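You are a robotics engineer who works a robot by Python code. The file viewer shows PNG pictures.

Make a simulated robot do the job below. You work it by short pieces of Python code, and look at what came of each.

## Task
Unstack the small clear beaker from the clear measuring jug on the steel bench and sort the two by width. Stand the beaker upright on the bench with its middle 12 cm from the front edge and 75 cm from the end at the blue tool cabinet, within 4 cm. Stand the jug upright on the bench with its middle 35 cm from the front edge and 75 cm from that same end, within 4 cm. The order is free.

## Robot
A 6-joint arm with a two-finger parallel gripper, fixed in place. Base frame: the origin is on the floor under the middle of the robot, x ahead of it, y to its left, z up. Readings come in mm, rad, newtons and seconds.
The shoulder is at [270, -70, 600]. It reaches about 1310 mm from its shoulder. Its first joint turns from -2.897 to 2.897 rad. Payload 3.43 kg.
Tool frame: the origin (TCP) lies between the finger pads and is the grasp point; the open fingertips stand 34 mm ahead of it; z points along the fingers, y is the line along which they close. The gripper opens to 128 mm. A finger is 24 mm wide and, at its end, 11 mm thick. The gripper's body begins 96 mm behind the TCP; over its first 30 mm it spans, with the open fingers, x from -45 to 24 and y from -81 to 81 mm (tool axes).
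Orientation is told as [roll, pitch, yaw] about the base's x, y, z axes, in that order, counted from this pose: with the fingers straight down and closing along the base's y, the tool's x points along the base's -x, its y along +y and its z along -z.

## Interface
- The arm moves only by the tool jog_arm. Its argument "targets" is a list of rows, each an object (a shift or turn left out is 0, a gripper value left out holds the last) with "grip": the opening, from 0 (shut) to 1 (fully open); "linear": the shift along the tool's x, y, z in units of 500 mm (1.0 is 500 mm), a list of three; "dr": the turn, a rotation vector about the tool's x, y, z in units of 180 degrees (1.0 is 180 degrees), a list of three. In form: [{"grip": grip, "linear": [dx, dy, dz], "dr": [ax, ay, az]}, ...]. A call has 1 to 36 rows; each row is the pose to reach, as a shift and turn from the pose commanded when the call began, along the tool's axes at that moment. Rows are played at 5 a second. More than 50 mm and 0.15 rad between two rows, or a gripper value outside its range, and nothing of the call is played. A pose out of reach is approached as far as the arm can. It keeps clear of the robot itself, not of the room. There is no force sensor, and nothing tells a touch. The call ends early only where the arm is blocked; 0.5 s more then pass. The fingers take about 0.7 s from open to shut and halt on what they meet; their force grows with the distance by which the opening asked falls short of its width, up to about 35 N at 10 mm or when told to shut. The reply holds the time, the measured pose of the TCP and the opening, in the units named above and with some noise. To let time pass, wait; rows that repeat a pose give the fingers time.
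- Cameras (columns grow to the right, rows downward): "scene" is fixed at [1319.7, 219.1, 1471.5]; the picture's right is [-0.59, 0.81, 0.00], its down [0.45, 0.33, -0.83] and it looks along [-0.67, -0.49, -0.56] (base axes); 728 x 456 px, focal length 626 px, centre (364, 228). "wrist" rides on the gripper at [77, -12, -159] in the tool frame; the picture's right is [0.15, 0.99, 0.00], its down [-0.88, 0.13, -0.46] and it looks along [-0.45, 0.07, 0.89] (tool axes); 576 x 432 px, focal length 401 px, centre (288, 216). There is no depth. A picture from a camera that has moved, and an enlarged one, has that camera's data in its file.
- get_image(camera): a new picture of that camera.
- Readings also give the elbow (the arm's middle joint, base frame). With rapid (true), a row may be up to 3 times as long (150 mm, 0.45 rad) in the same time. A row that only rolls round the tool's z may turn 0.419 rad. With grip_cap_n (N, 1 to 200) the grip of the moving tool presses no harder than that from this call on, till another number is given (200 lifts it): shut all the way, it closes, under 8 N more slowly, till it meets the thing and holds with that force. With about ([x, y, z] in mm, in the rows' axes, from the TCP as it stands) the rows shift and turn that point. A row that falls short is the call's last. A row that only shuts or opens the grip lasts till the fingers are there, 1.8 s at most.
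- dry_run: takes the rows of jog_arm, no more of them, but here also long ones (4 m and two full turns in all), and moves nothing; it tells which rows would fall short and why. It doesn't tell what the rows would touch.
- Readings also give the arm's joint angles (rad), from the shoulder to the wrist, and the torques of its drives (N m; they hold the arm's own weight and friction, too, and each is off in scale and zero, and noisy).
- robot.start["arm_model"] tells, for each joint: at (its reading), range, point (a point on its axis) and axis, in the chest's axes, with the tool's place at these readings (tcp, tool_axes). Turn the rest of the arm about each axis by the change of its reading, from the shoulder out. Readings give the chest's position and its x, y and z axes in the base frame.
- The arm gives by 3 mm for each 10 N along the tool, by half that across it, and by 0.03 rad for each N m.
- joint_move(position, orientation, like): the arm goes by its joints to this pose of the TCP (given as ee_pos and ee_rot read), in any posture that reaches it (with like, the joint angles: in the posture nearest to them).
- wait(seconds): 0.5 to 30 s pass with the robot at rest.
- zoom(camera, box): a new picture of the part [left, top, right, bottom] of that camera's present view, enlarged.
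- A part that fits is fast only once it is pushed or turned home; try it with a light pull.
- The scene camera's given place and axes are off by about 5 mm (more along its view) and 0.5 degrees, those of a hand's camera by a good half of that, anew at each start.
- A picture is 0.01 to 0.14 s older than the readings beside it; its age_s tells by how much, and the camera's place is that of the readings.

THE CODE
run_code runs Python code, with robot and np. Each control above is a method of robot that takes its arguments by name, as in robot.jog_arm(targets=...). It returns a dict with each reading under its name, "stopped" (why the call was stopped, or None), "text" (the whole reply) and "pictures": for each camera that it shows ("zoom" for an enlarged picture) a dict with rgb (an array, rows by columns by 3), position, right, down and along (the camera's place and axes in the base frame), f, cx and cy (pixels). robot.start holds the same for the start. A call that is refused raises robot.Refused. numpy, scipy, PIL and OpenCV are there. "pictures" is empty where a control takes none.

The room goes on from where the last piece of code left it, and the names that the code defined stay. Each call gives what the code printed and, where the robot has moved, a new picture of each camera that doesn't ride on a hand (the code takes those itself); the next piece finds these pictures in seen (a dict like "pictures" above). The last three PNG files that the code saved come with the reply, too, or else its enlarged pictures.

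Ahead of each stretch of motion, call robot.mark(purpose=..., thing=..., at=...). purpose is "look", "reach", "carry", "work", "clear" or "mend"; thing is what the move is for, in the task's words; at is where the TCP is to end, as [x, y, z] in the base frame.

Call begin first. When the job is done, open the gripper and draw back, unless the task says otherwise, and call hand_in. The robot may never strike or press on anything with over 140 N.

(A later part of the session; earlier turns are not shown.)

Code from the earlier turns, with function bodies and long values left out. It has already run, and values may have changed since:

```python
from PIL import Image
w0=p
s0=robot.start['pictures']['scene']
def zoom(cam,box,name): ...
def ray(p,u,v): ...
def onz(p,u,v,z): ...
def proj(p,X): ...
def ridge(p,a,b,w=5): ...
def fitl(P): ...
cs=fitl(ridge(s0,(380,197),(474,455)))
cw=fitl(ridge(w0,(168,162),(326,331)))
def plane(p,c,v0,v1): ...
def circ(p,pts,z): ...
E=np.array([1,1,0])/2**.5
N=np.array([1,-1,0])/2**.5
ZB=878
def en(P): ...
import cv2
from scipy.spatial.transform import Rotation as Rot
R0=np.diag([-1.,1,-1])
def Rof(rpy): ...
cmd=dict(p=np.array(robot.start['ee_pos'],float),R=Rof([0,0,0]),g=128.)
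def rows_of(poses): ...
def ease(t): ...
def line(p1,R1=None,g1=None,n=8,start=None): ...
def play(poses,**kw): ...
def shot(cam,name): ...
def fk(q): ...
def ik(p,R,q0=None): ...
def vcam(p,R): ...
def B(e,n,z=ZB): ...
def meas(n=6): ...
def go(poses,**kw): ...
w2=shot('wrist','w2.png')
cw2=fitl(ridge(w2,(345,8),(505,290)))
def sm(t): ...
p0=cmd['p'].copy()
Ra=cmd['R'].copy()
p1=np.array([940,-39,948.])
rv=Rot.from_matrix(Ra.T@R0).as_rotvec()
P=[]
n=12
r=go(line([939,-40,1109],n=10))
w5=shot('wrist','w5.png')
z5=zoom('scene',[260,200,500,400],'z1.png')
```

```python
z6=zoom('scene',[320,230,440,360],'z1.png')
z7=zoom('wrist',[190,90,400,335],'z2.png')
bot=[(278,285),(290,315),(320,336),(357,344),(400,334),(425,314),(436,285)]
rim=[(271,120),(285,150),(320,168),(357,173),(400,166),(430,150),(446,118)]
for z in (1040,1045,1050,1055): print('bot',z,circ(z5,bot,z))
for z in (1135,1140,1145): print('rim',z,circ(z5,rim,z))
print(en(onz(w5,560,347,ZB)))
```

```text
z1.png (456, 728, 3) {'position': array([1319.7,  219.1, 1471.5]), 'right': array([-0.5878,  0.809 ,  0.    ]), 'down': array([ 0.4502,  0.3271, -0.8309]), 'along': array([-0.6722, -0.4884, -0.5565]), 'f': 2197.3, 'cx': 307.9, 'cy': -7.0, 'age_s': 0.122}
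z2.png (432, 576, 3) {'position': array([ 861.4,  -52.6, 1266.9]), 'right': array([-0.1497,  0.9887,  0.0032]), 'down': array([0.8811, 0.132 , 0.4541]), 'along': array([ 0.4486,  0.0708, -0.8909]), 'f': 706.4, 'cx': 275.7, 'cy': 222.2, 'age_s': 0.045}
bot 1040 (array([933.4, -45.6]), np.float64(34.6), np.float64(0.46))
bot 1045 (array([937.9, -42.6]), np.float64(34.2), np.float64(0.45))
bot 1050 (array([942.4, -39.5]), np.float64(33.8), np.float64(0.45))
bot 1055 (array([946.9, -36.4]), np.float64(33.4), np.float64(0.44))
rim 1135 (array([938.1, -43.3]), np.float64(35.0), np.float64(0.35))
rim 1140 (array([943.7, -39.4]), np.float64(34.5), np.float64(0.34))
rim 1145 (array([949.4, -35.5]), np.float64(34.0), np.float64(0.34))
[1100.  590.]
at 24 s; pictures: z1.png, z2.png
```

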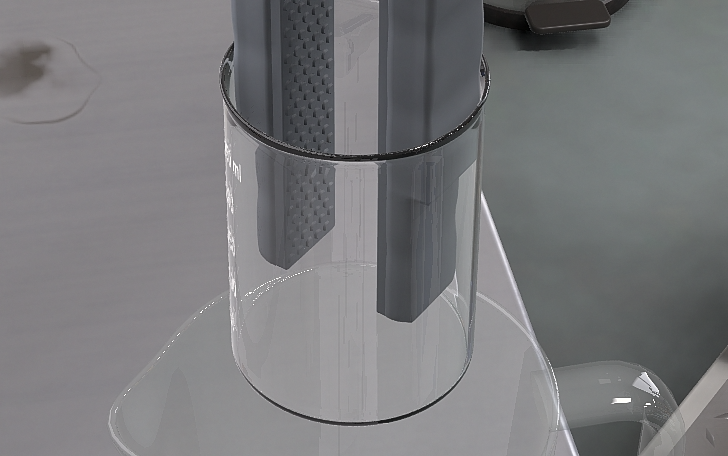

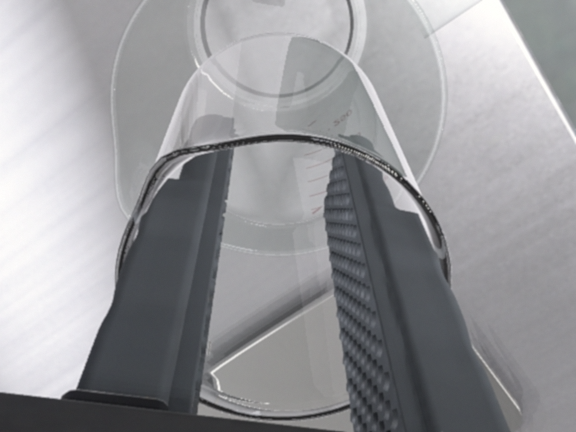

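```python
EE=1101; NF=590
tb=B(EE-750,NF+120,943.5); print(tb)
p0=cmd['p'].copy(); Ra=cmd['R'].copy(); rv=Rot.from_matrix(Ra.T@Rof([-0.003,0,-0.42])).as_rotvec()
P=[]; n=20
for i in range(1,n+1):
    t=i/n; a=sm(t/0.66); u=np.clip((t-0.28)/0.72,0,1); b=1-(1-u)**3*(1+3*u)
    P.append((np.r_[p0[:2]+a*(tb[:2]-p0[:2]),p0[2]+b*(tb[2]-p0[2])],Ra@Rot.from_rotvec(a*rv).as_matrix(),cmd['g']))
print([(round(np.linalg.norm(x[0][:2]-p0[:2])),round(x[0][2],1)) for x in P])
robot.mark(purpose='carry',thing='small clear beaker',at=tb.round().tolist())
r=go(P)
w6=shot('wrist','w6.png')
z8=zoom('scene',[270,190,410,320],'z1.png')
```

```text
[ 750.24029484 -253.85133445  943.5       ]
[(5, np.float64(1109.0)), (18, np.float64(1109.0)), (38, np.float64(1109.0)), (63, np.float64(1109.0)), (92, np.float64(1109.0)), (123, np.float64(1108.3)), (156, np.float64(1100.8)), (187, np.float64(1087.2)), (217, np.float64(1069.5)), (243, np.float64(1049.7)), (264, np.float64(1029.4)), (279, np.float64(1009.7)), (285, np.float64(991.8)), (285, np.float64(976.4)), (285, np.float64(964.0)), (285, np.float64(954.7)), (285, np.float64(948.6)), (285, np.float64(945.1)), (285, np.float64(943.7)), (285, np.float64(943.5))]
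clock: 28.4
ee_pos: [751.1, -254.7, 942.5]
ee_rot: [0.001, 0.0, -0.419]
grip_width: 28.6
joint angles: [0.365, -0.037, 0.0, 1.651, 0.002, 1.527, 0.054]
joint torques: [-1.32, -27.56, 1.84, -13.15, 0.11, -0.17, -0.26]
elbow: [294.6, -80.2, 1170.6]
joints allow a turn about the tool's z of: [2.967, -2.967]
chest position: [271.0, -0.5, 598.9]
chest axes: [[1.0, 0.0, -0.0015], [0.0, 1.0, 0.0011], [0.0015, -0.0011, 1.0]]
cmd [ 750.2 -253.9  943.5] stopped None
z1.png (456, 728, 3) {'position': array([1319.7,  219.1, 1471.5]), 'right': array([-0.5878,  0.809 ,  0.    ]), 'down': array([ 0.4502,  0.3271, -0.8309]), 'along': array([-0.6722, -0.4884, -0.5565]), 'f': 2197.3, 'cx': 448.2, 'cy': 133.3, 'age_s': 0.115}
at 29 s; pictures: scene, w6.png, z1.png
```

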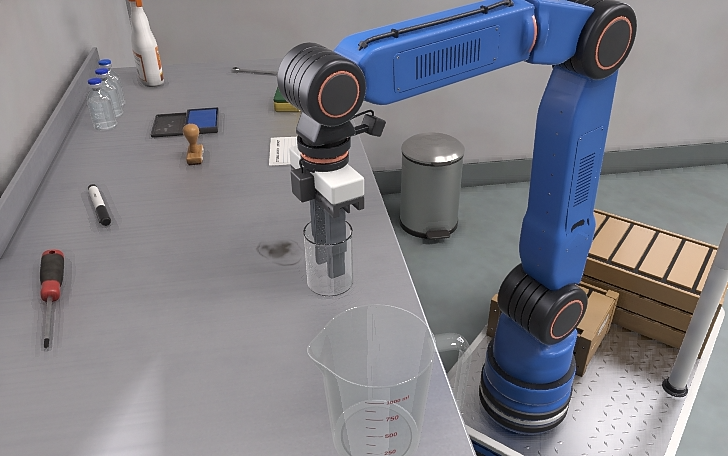

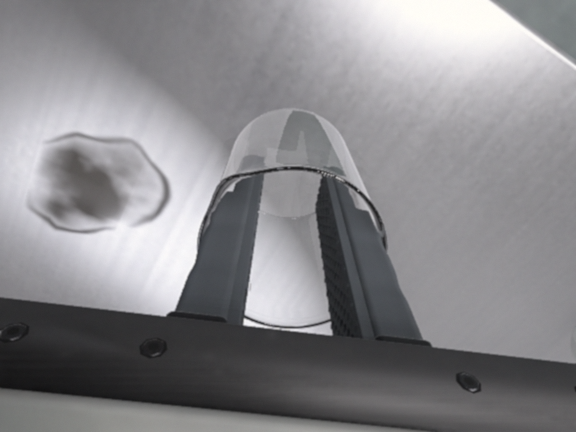

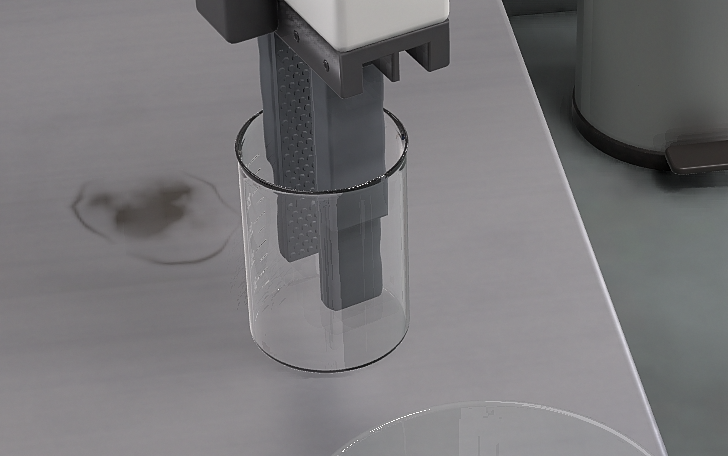

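```python
def tri(obs):
    A=np.zeros((3,3)); b=np.zeros(3)
    for p,u,v in obs:
        d=ray(p,u,v); M=np.eye(3)-np.outer(d,d); A+=M; b+=M@p['position']
    X=np.linalg.solve(A,b); return X.round(1),[ (proj(p,X)-[u,v]).round(1) for p,u,v in obs]
def ortho(p,c,z,half=70,s=4):
    g=np.arange(-half,half,1/s); X,Y=np.meshgrid(g,g); W=np.stack([c[0]+X,c[1]-Y,np.full_like(X,z)],-1)
    uv=(proj(p,W)-0.5).astype(np.float32); return cv2.remap(p['rgb'],uv[...,0],uv[...,1],cv2.INTER_CUBIC)
def hp(im):
    g=im.astype(np.float32).mean(2); g=g/cv2.GaussianBlur(g,(0,0),25); return cv2.GaussianBlur(g,(0,0),2)
c=onz(w6,97,183,ZB); print(c)
for z in (870,874,878,882):
    a=hp(ortho(w6,c,z,55)); b=hp(ortho(z8,c,z,55)); res=cv2.matchTemplate(b,a[50:-50,50:-50],cv2.TM_CCOEFF_NORMED); _,mx,_,loc=cv2.minMaxLoc(res)
    print(z,mx,(np.array(loc)-50)/4)
Image.fromarray(np.hstack([ortho(w6,c,878),ortho(z8,c,878)])).save('o.png')
cw6=fitl(ridge(w6,(497,5),(568,62)))
for z in (870,874,878,882): print(z,[ (onz(w6,np.polyval(cw6,v),v,z)@N).round(1) for v in (5,60)],[(onz(w2,np.polyval(cw2,v),v,z)@N).round(1) for v in (8,290)],[(onz(w0,np.polyval(cw,v),v,z)@N).round(1) for v in (160,330)],[(onz(s0,np.polyval(cs,v),v,z)@N).round(1) for v in (250,450)])
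bot8=[(251,330),(270,357),(300,370),(330,373),(365,366),(395,349),(409,325)]
for z in (874,878,882): print(z,circ(z8,bot8,z))
```

```text
[ 732.46230231 -367.3920406   878.        ]
870 0.5771831274032593 [-9.5  4.5]
874 0.6161763668060303 [-4.75  2.75]
878 0.6075394153594971 [0.5 1. ]
882 0.5628665089607239 [ 5.75 -0.75]
[  1.3760807  482.96087527] 28 39 0.23466514937121194
870 [np.float64(588.1), np.float64(588.0)] [np.float64(588.6), np.float64(590.5)] [np.float64(592.6), np.float64(593.5)] [np.float64(589.0), np.float64(587.2)]
874 [np.float64(589.0), np.float64(588.9)] [np.float64(588.9), np.float64(590.8)] [np.float64(590.7), np.float64(591.7)] [np.float64(590.3), np.float64(588.5)]
878 [np.float64(590.0), np.float64(589.9)] [np.float64(589.2), np.float64(591.1)] [np.float64(588.9), np.float64(589.8)] [np.float64(591.5), np.float64(589.7)]
882 [np.float64(590.9), np.float64(590.8)] [np.float64(589.5), np.float64(591.3)] [np.float64(587.1), np.float64(588.0)] [np.float64(592.8), np.float64(591.0)]
874 (array([ 746.7, -260.6]), np.float64(34.3), np.float64(0.16))
878 (array([ 750.5, -257.4]), np.float64(34.0), np.float64(0.16))
882 (array([ 754.3, -254.2]), np.float64(33.8), np.float64(0.16))
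at 29 s; pictures: o.png
```

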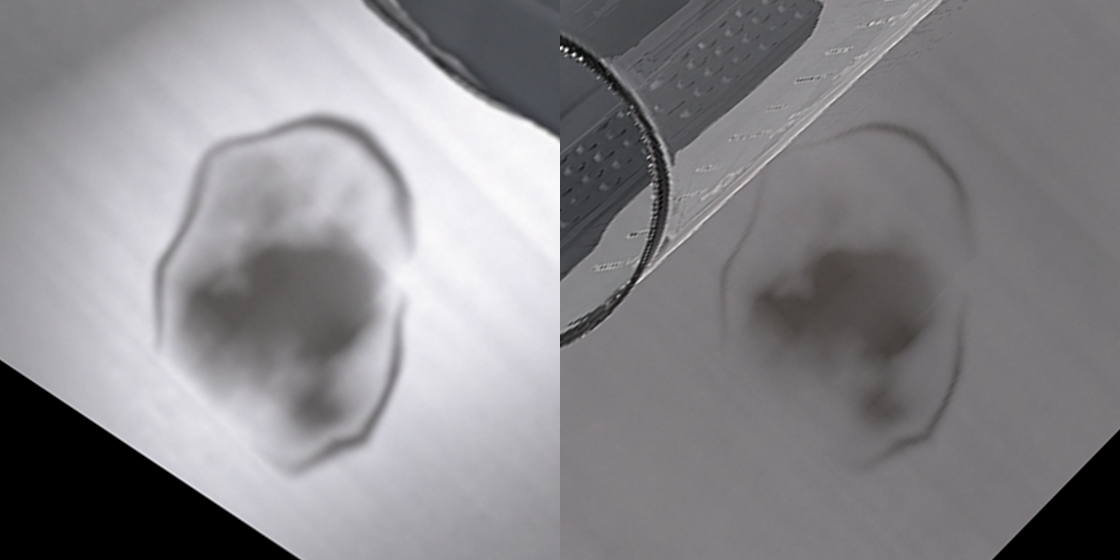

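```python
ps=cmd['p']+[0,0,-1.5]
r=go([(ps,cmd['R'],cmd['g'])])
robot.mark(purpose='clear',thing='small clear beaker',at=[750,-254,1030])
r=go([(ps,cmd['R'],8.)])
w7=shot('wrist','w7.png')
if r['grip_width']<14:
    RJ=Rof([-0.003,0,-np.pi/4-0.002]); pj=np.array([941,-39,1082.])
    p0=cmd['p'].copy(); Ra=cmd['R'].copy(); rv=Rot.from_matrix(Ra.T@RJ).as_rotvec()
    P=[]; n=16
    for i in range(1,n+1):
        t=i/n; a=sm((t-0.33)/0.67); b=sm(t/0.55); g=8+120*sm((t-0.38)/0.4)
        P.append((np.r_[p0[:2]+a*(pj[:2]-p0[:2]),p0[2]+b*(pj[2]-p0[2])],Ra@Rot.from_rotvec(a*rv).as_matrix(),g))
    print([(round(np.linalg.norm(x[0][:2]-p0[:2])),round(x[0][2]),round(x[2])) for x in P])
    robot.mark(purpose='reach',thing='clear measuring jug',at=[940,-39,1015])
    r=go(P)
    w8=shot('wrist','w8.png')
    z9=zoom('scene',[260,200,500,420],'z1.png')
```

```text
clock: 31.6
ee_pos: [751.7, -253.9, 942.7]
ee_rot: [0.001, 0.0, -0.419]
grip_width: 28.5
joint angles: [0.363, -0.037, 0.0, 1.655, 0.0, 1.524, 0.056]
joint torques: [-1.38, -27.64, 1.92, -12.77, 0.09, -0.25, -0.21]
elbow: [292.7, -75.1, 1173.5]
joints allow a turn about the tool's z of: [2.967, -2.967]
chest position: [271.0, -0.4, 598.9]
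chest axes: [[1.0, 0.0, -0.0015], [0.0, 1.0, 0.0011], [0.0015, -0.0011, 1.0]]
cmd [ 750.2 -253.9  942. ] stopped None
clock: 33.2
ee_pos: [751.9, -254.1, 942.7]
ee_rot: [-0.001, 0.0, -0.419]
grip_width: 7.1
joint angles: [0.363, -0.037, 0.0, 1.655, 0.0, 1.524, 0.056]
joint torques: [-1.49, -26.14, 1.96, -12.81, 0.11, -0.08, -0.25]
elbow: [292.7, -75.1, 1173.5]
joints allow a turn about the tool's z of: [2.967, -2.967]
chest position: [271.0, -0.4, 598.9]
chest axes: [[1.0, 0.0, -0.0015], [0.0, 1.0, 0.0011], [0.0015, -0.0011, 1.0]]
cmd [ 750.2 -253.9  942. ] stopped None
[(0, 947, 8), (0, 960, 8), (0, 980, 8), (0, 1002, 8), (0, 1026, 8), (4, 1048, 8), (20, 1067, 15), (46, 1079, 34), (80, 1082, 60), (118, 1082, 88), (158, 1082, 112), (197, 1082, 126), (232, 1082, 128), (261, 1082, 128), (280, 1082, 128), (287, 1082, 128)]
clock: 37.4
ee_pos: [941.1, -38.9, 1081.8]
ee_rot: [-0.007, 0.001, -0.786]
grip_width: 125.5
joint angles: [-0.049, 0.328, 0.0, 0.897, -0.007, 1.92, 0.834]
joint torques: [-1.27, -49.84, 1.84, -11.57, 0.12, -0.05, -0.26]
elbow: [496.6, -60.5, 1127.8]
joints allow a turn about the tool's z of: [2.094, -3.84]
chest position: [271.2, -0.2, 598.8]
chest axes: [[1.0, 0.0001, -0.0019], [-0.0001, 1.0, 0.0007], [0.0019, -0.0006, 1.0]]
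cmd [ 941.  -39. 1082.] stopped None
z1.png (456, 728, 3) {'position': array([1319.7,  219.1, 1471.5]), 'right': array([-0.5878,  0.809 ,  0.    ]), 'down': array([ 0.4502,  0.3271, -0.8309]), 'along': array([-0.6722, -0.4884, -0.5565]), 'f': 1298.4, 'cx': 330.8, 'cy': 58.0, 'age_s': 0.122}
at 37 s; pictures: scene, w7.png, w8.png, z1.png
```

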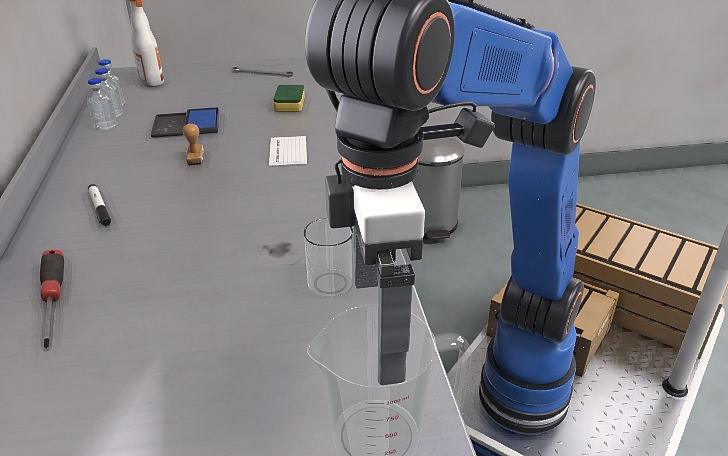

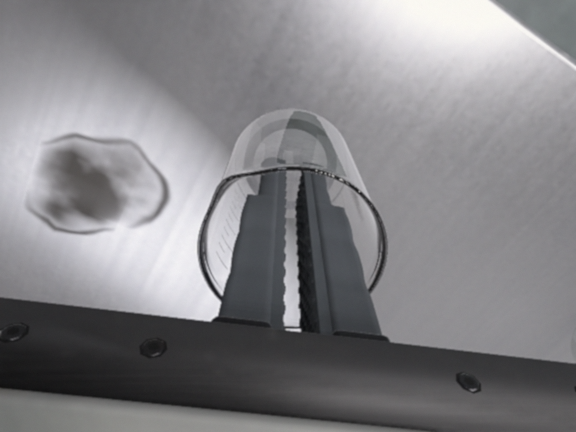

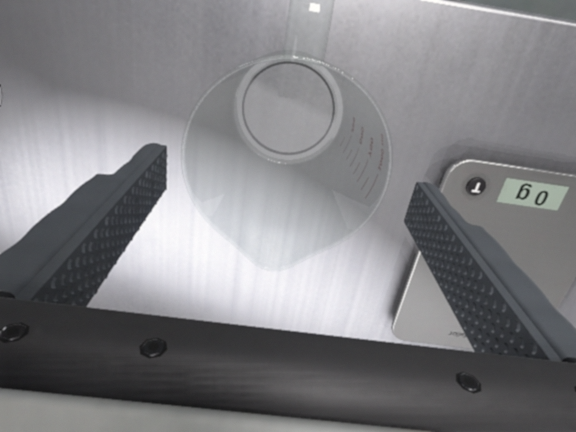

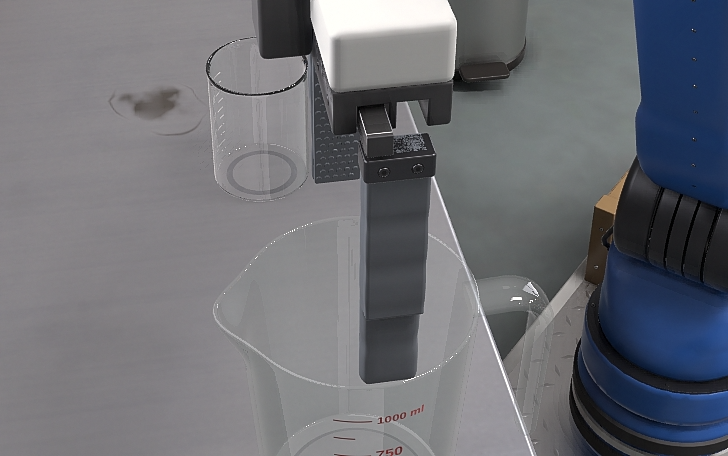

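```python
zj=zoom('wrist',[130,40,450,280],'z1.png')
im=cv2.resize(zj['rgb'],None,fx=2,fy=2,interpolation=cv2.INTER_CUBIC)
th=np.linspace(0,2*np.pi,48)
for t in th:
    u=proj(zj,[940+58.5*np.cos(t),-39+58.5*np.sin(t),1027])*2; cv2.circle(im,tuple(int(round(x)) for x in u),1,(255,0,0),-1)
Rm=Rof(r['ee_rot'])
for sy in(-1,1):
    for sx in(-12,12):
        u=proj(zj,np.array(r['ee_pos'])+Rm@[sx,sy*64,34])*2; cv2.circle(im,tuple(int(round(x)) for x in u),2,(0,255,0),-1)
Image.fromarray(im).save('o.png')
```

```text
z1.png (432, 576, 3) {'position': array([ 878.4,    9. , 1240.5]), 'right': array([ 0.5977,  0.8017, -0.006 ]), 'down': array([ 0.7152, -0.5297,  0.456 ]), 'along': array([ 0.3624, -0.2768, -0.8899]), 'f': 721.1, 'cx': 284.4, 'cy': 316.8, 'age_s': 0.027}
at 37 s; pictures: z1.png, o.png
```

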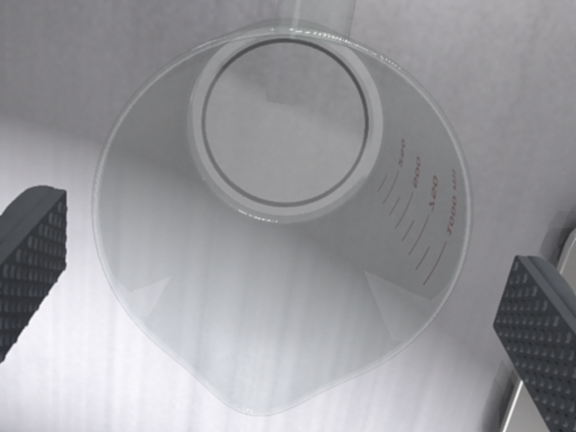

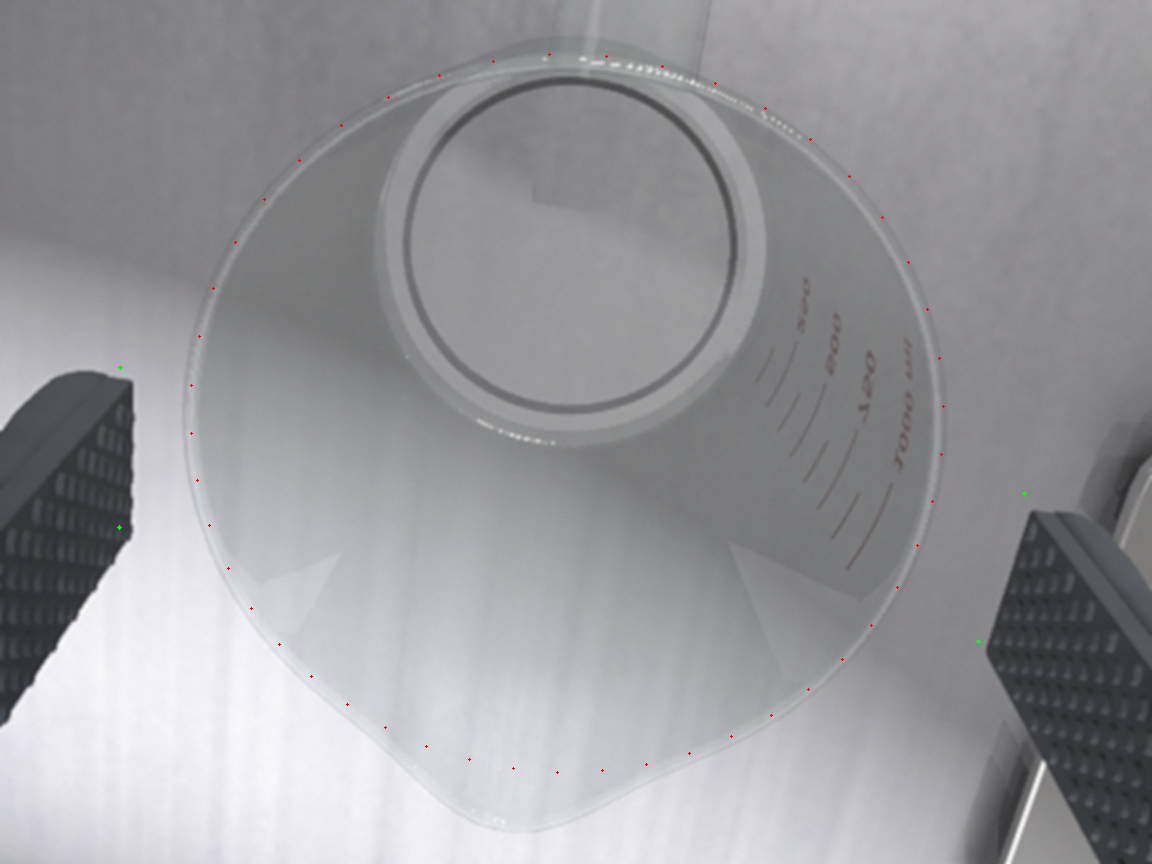

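```python
pg=B(635.2,691.5,1016)
p0=cmd['p'].copy(); Ra=cmd['R'].copy(); Rg=Rof([0,0,-np.pi/4-0.002]); rv=Rot.from_matrix(Ra.T@Rg).as_rotvec(); P=[]; n=7
for i in range(1,n+1):
    t=i/n; a=sm(t/0.28); b=ease(t)
    P.append((np.r_[p0[:2]+a*(pg[:2]-p0[:2]),p0[2]+b*(pg[2]-p0[2])],Ra@Rot.from_rotvec(a*rv).as_matrix(),128.))
robot.mark(purpose='reach',thing='clear measuring jug',at=pg.round().tolist())
r=go(P)
w9=shot('wrist','w9.png')
z10=zoom('scene',[280,280,500,456],'z1.png')
```

```text
clock: 39.2
ee_pos: [936.8, -39.6, 1014.0]
ee_rot: [0.001, -0.001, -0.788]
grip_width: 125.5
joint angles: [-0.047, 0.265, 0.0, 1.131, 0.0, 1.742, 0.834]
joint torques: [-1.33, -47.85, 1.93, -12.43, 0.08, -0.17, -0.25]
elbow: [462.1, -59.9, 1143.1]
joints allow a turn about the tool's z of: [2.094, -3.84]
chest position: [271.2, -0.2, 598.8]
chest axes: [[1.0, 0.0, -0.0018], [0.0, 1.0, 0.0006], [0.0018, -0.0006, 1.0]]
cmd [ 938.1  -39.8 1016. ] stopped None
z1.png (456, 728, 3) {'position': array([1319.7,  219.1, 1471.5]), 'right': array([-0.5878,  0.809 ,  0.    ]), 'down': array([ 0.4502,  0.3271, -0.8309]), 'along': array([-0.6722, -0.4884, -0.5565]), 'f': 1623.0, 'cx': 296.6, 'cy': -134.7, 'age_s': 0.129}
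at 39 s; pictures: scene, w9.png, z1.png
```

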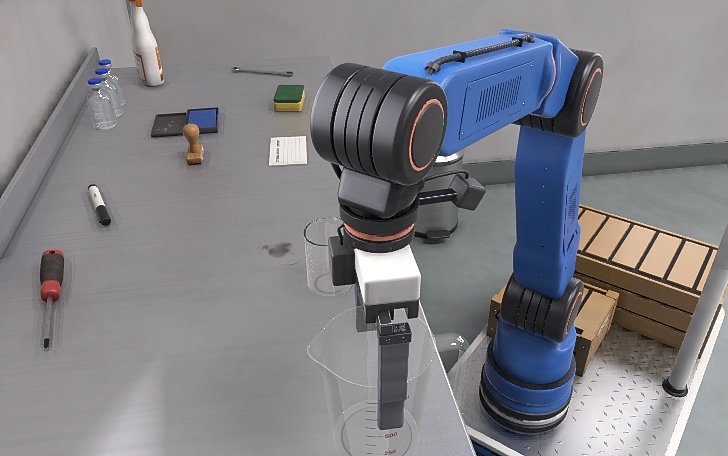

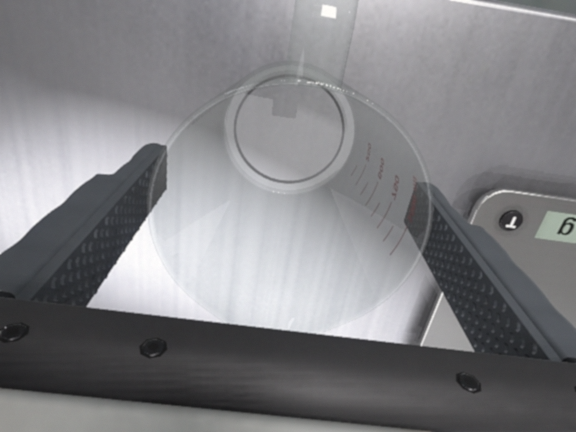

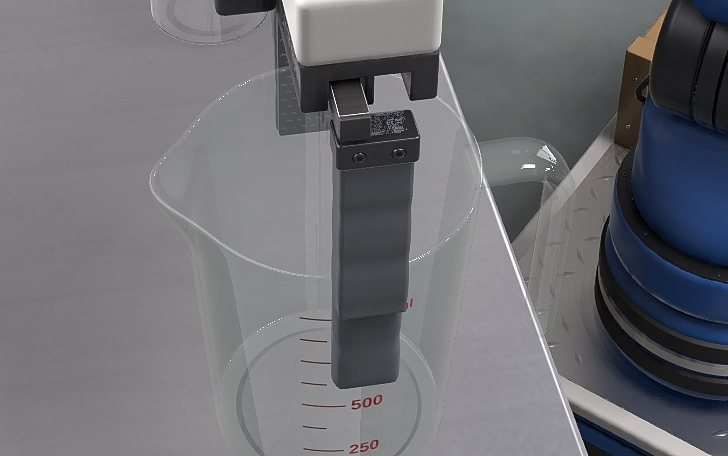

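```python
r=play([(cmd['p'],cmd['R'],100.)],grip_cap_n=22)
zgrip=r['ee_pos'][2]
w10=shot('wrist','w10.png')
if 108<r['grip_width']<122:
    robot.mark(purpose='carry',thing='clear measuring jug',at=B(EE-750,NF+350,1014).round().tolist())
    r=go(line(cmd['p']+[0,0,38],n=4))
    w11=shot('wrist','w11.png')
    z11=zoom('scene',[280,260,500,456],'z1.png')
```

```text
clock: 40.3
ee_pos: [937.3, -39.6, 1014.1]
ee_rot: [0.001, -0.001, -0.788]
grip_width: 119.5
joint angles: [-0.045, 0.267, 0.0, 1.127, 0.0, 1.744, 0.834]
joint torques: [-1.67, -47.38, 2.02, -12.43, 0.07, -0.21, -0.21]
elbow: [464.0, -57.9, 1138.9]
joints allow a turn about the tool's z of: [2.094, -3.84]
chest position: [271.2, -0.2, 598.8]
chest axes: [[1.0, 0.0, -0.0018], [0.0, 1.0, 0.0006], [0.0018, -0.0006, 1.0]]
cmd [ 938.1  -39.8 1016. ] stopped None
clock: 41.6
ee_pos: [937.3, -39.5, 1053.3]
ee_rot: [0.001, 0.001, -0.788]
grip_width: 119.5
joint angles: [-0.047, 0.288, 0.0, 1.019, 0.002, 1.833, 0.834]
joint torques: [-1.79, -49.16, 1.84, -12.6, 0.05, 0.0, -0.21]
elbow: [475.9, -60.8, 1133.6]
joints allow a turn about the tool's z of: [2.094, -3.84]
chest position: [271.2, -0.2, 598.8]
chest axes: [[1.0, 0.0, -0.0019], [0.0, 1.0, 0.0006], [0.0019, -0.0006, 1.0]]
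cmd [ 938.1  -39.8 1054. ] stopped None
z1.png (456, 728, 3) {'position': array([1319.7,  219.1, 1471.5]), 'right': array([-0.5878,  0.809 ,  0.    ]), 'down': array([ 0.4502,  0.3271, -0.8309]), 'along': array([-0.6722, -0.4884, -0.5565]), 'f': 1457.4, 'cx': 303.5, 'cy': -74.4, 'age_s': 0.088}
at 42 s; pictures: scene, w10.png, w11.png, z1.png
```

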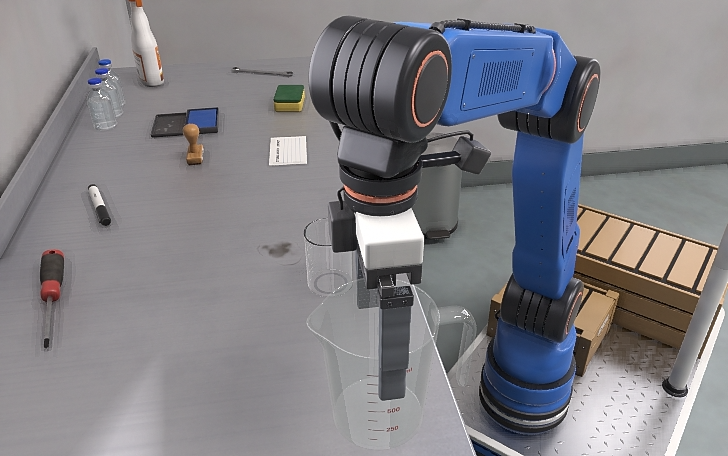

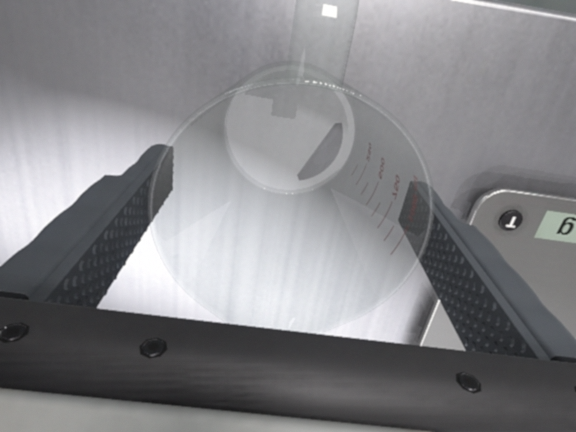

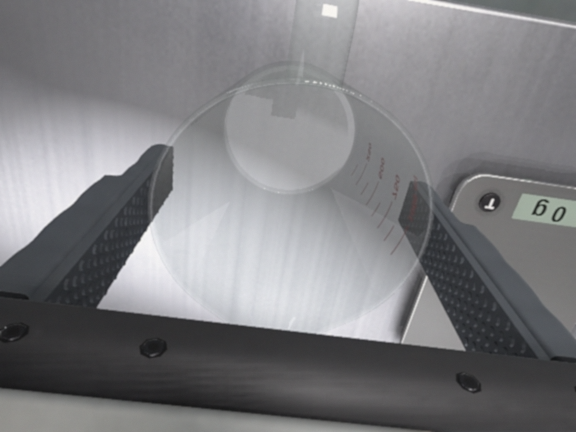

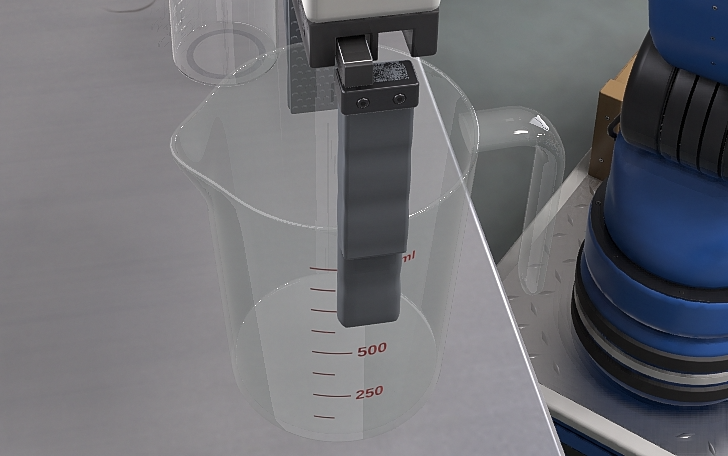

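```python
tj=B(EE-750,NF+350,1014.8)
p0=cmd['p'].copy(); P=[]; n=19
for i in range(1,n+1):
    t=i/n; a=sm(t/0.8); u=np.clip((t-0.55)/0.45,0,1); b=sm(u)
    xy=p0[:2]+a*(tj[:2]-p0[:2])+15*np.sin(np.pi*a)*np.array([1,0])
    P.append((np.r_[xy,p0[2]+b*(tj[2]-p0[2])],cmd['R'],cmd['g']))
print([(*en(x[0]),round(x[0][2],1)) for x in P][::2])
robot.mark(purpose='carry',thing='clear measuring jug',at=tj.round().tolist())
r=go(P)
w12=shot('wrist','w12.png')
z12=zoom('scene',[70,170,290,345],'z1.png')
```

```text
[(np.float64(632.0), np.float64(695.0), np.float64(1054.0)), (np.float64(610.0), np.float64(720.0), np.float64(1054.0)), (np.float64(571.0), np.float64(762.0), np.float64(1054.0)), (np.float64(520.0), np.float64(811.0), np.float64(1054.0)), (np.float64(464.0), np.float64(859.0), np.float64(1054.0)), (np.float64(410.0), np.float64(899.0), np.float64(1053.5)), (np.float64(369.0), np.float64(928.0), np.float64(1045.6)), (np.float64(351.0), np.float64(940.0), np.float64(1032.5)), (np.float64(351.0), np.float64(940.0), np.float64(1020.2)), (np.float64(351.0), np.float64(940.0), np.float64(1014.8))]
clock: 45.7
ee_pos: [914.7, -417.3, 1015.7]
ee_rot: [0.001, -0.001, -0.788]
grip_width: 119.5
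joint angles: [0.494, 0.405, 0.0, 0.922, 0.002, 1.813, 0.293]
joint torques: [-1.01, -55.59, 2.0, -12.05, 0.15, -0.11, -0.26]
elbow: [504.6, -194.7, 1109.8]
joints allow a turn about the tool's z of: [2.618, -3.142]
chest position: [271.3, -1.4, 598.1]
chest axes: [[1.0, -0.0001, -0.0018], [0.0001, 1.0, 0.0017], [0.0018, -0.0017, 1.0]]
cmd [ 912.9 -416.5 1014.8] stopped None
z1.png (456, 728, 3) {'position': array([1319.7,  219.1, 1471.5]), 'right': array([-0.5878,  0.809 ,  0.    ]), 'down': array([ 0.4502,  0.3271, -0.8309]), 'along': array([-0.6722, -0.4884, -0.5565]), 'f': 1632.3, 'cx': 843.5, 'cy': 151.1, 'age_s': 0.119}
at 46 s; pictures: scene, w12.png, z1.png
```

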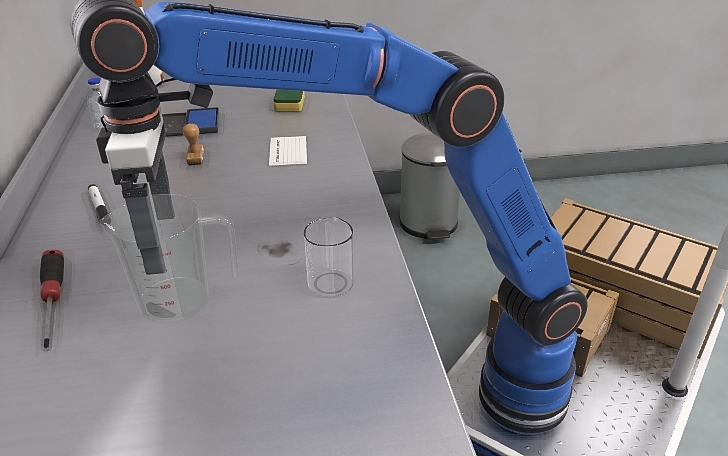

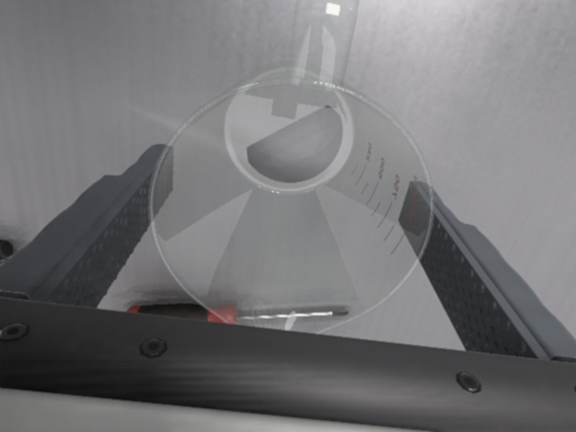

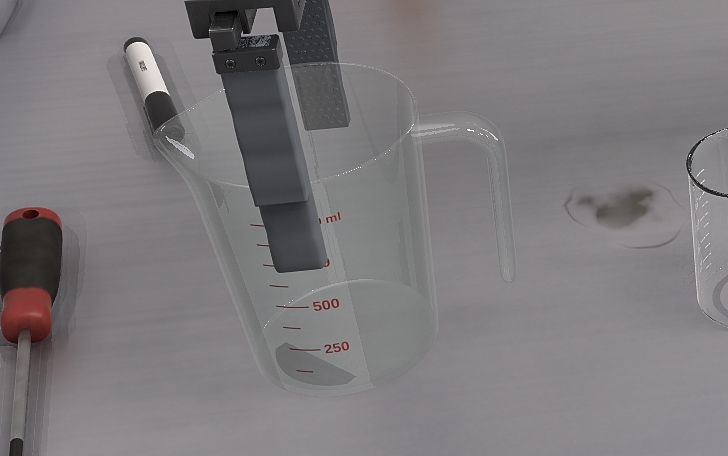

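```python
robot.mark(purpose='clear',thing='clear measuring jug',at=B(351,750,1145).round().tolist())
r=play([(cmd['p'],cmd['R'],128.)])
w13=shot('wrist','w13.png')
if r['grip_width']>124:
    p0=cmd['p'].copy(); p1=B(351,750,1145); P=[]; n=12
    for i in range(1,n+1):
        t=i/n; a=sm((t-0.3)/0.7); z=p0[2]+52*sm(t/0.42)+(p1[2]-p0[2]-52)*a
        P.append((np.r_[p0[:2]+a*(p1[:2]-p0[:2]),z],cmd['R'],128.))
    print([(*en(x[0]),round(x[0][2],1)) for x in P])
    r=go(P)
    w14=shot('wrist','w14.png')
    z14=zoom('scene',[80,170,380,345],'z1.png')
```

```text
clock: 47.3
ee_pos: [915.0, -417.1, 1014.1]
ee_rot: [0.001, 0.001, -0.788]
grip_width: 128.1
joint angles: [0.492, 0.405, 0.0, 0.922, 0.002, 1.813, 0.295]
joint torques: [-1.34, -55.73, 1.82, -11.96, 0.02, -0.05, -0.22]
elbow: [503.4, -197.7, 1106.0]
joints allow a turn about the tool's z of: [2.618, -3.316]
chest position: [271.3, -1.3, 598.1]
chest axes: [[1.0, 0.0, -0.0019], [0.0, 1.0, 0.0017], [0.0019, -0.0017, 1.0]]
cmd [ 912.9 -416.5 1014.8] stopped None
[(np.float64(351.0), np.float64(940.0), np.float64(1020.1)), (np.float64(351.0), np.float64(940.0), np.float64(1032.9)), (np.float64(351.0), np.float64(940.0), np.float64(1048.1)), (np.float64(351.0), np.float64(939.0), np.float64(1061.6)), (np.float64(351.0), np.float64(926.0), np.float64(1072.6)), (np.float64(351.0), np.float64(902.0), np.float64(1082.3)), (np.float64(351.0), np.float64(872.0), np.float64(1094.9)), (np.float64(351.0), np.float64(838.0), np.float64(1108.7)), (np.float64(351.0), np.float64(805.0), np.float64(1122.2)), (np.float64(351.0), np.float64(777.0), np.float64(1133.8)), (np.float64(351.0), np.float64(757.0), np.float64(1141.9)), (np.float64(351.0), np.float64(750.0), np.float64(1145.0))]
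clock: 50.1
ee_pos: [780.5, -281.6, 1144.1]
ee_rot: [0.001, 0.001, -0.788]
grip_width: 128.1
joint angles: [0.393, 0.133, 0.0, 1.025, 0.002, 1.983, 0.396]
joint torques: [-0.95, -35.35, 1.89, -11.04, 0.12, -0.04, -0.24]
elbow: [379.9, -118.9, 1163.7]
joints allow a turn about the tool's z of: [2.618, -3.316]
chest position: [271.2, -1.1, 598.2]
chest axes: [[1.0, 0.0, -0.0016], [0.0, 1.0, 0.0012], [0.0016, -0.0012, 1.0]]
cmd [ 778.5 -282.1 1145. ] stopped None
z1.png (456, 728, 3) {'position': array([1319.7,  219.1, 1471.5]), 'right': array([-0.5878,  0.809 ,  0.    ]), 'down': array([ 0.4502,  0.3271, -0.8309]), 'along': array([-0.6722, -0.4884, -0.5565]), 'f': 1520.1, 'cx': 689.2, 'cy': 156.4, 'age_s': 0.069}
at 50 s; pictures: scene, w13.png, w14.png, z1.png
```

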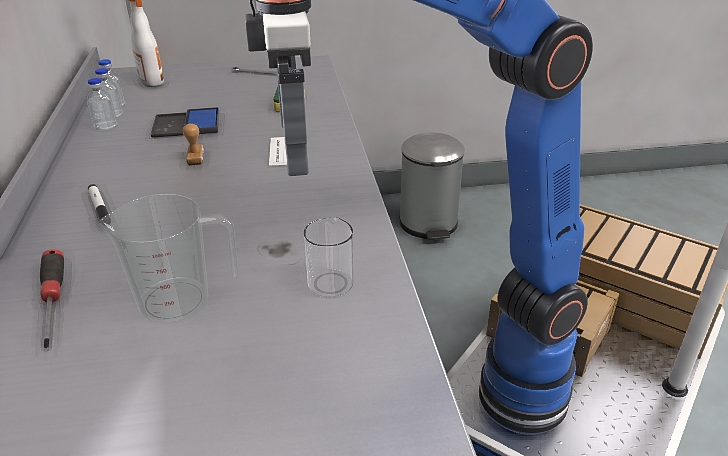

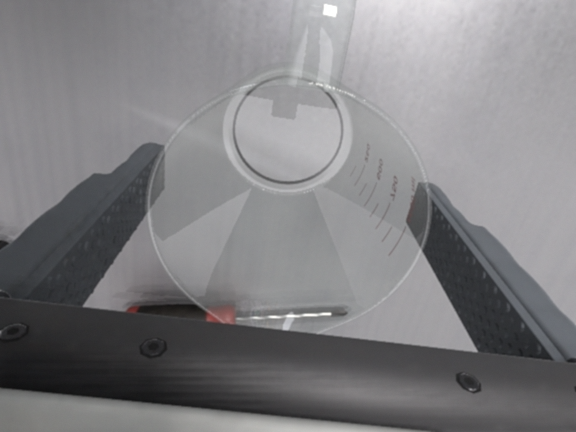

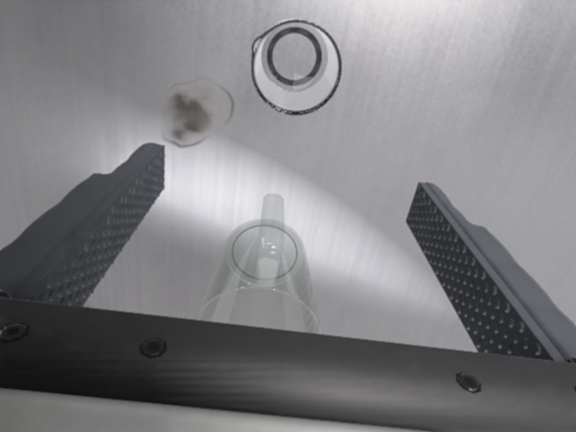

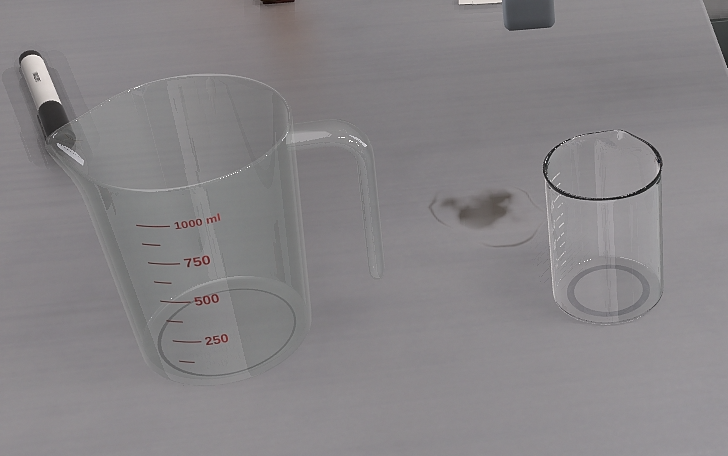

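```python
for nm,a,b in (('beaker',(608,289),(294.5,55)),('jug',(228,333),(264.5,252))):
    for p,uv in((z14,a),(w14,b)):
        X=onz(p,*uv,ZB); print(nm,'from front',round(X@N-NF),'from end',round(EE-X@E))
```

```text
beaker from front 123 from end 750
beaker from front 120 from end 748
jug from front 352 from end 744
jug from front 352 from end 750
at 50 s; pictures: none, as the robot has not moved
```

Request:
hand_in()

```text
Handed in.
```

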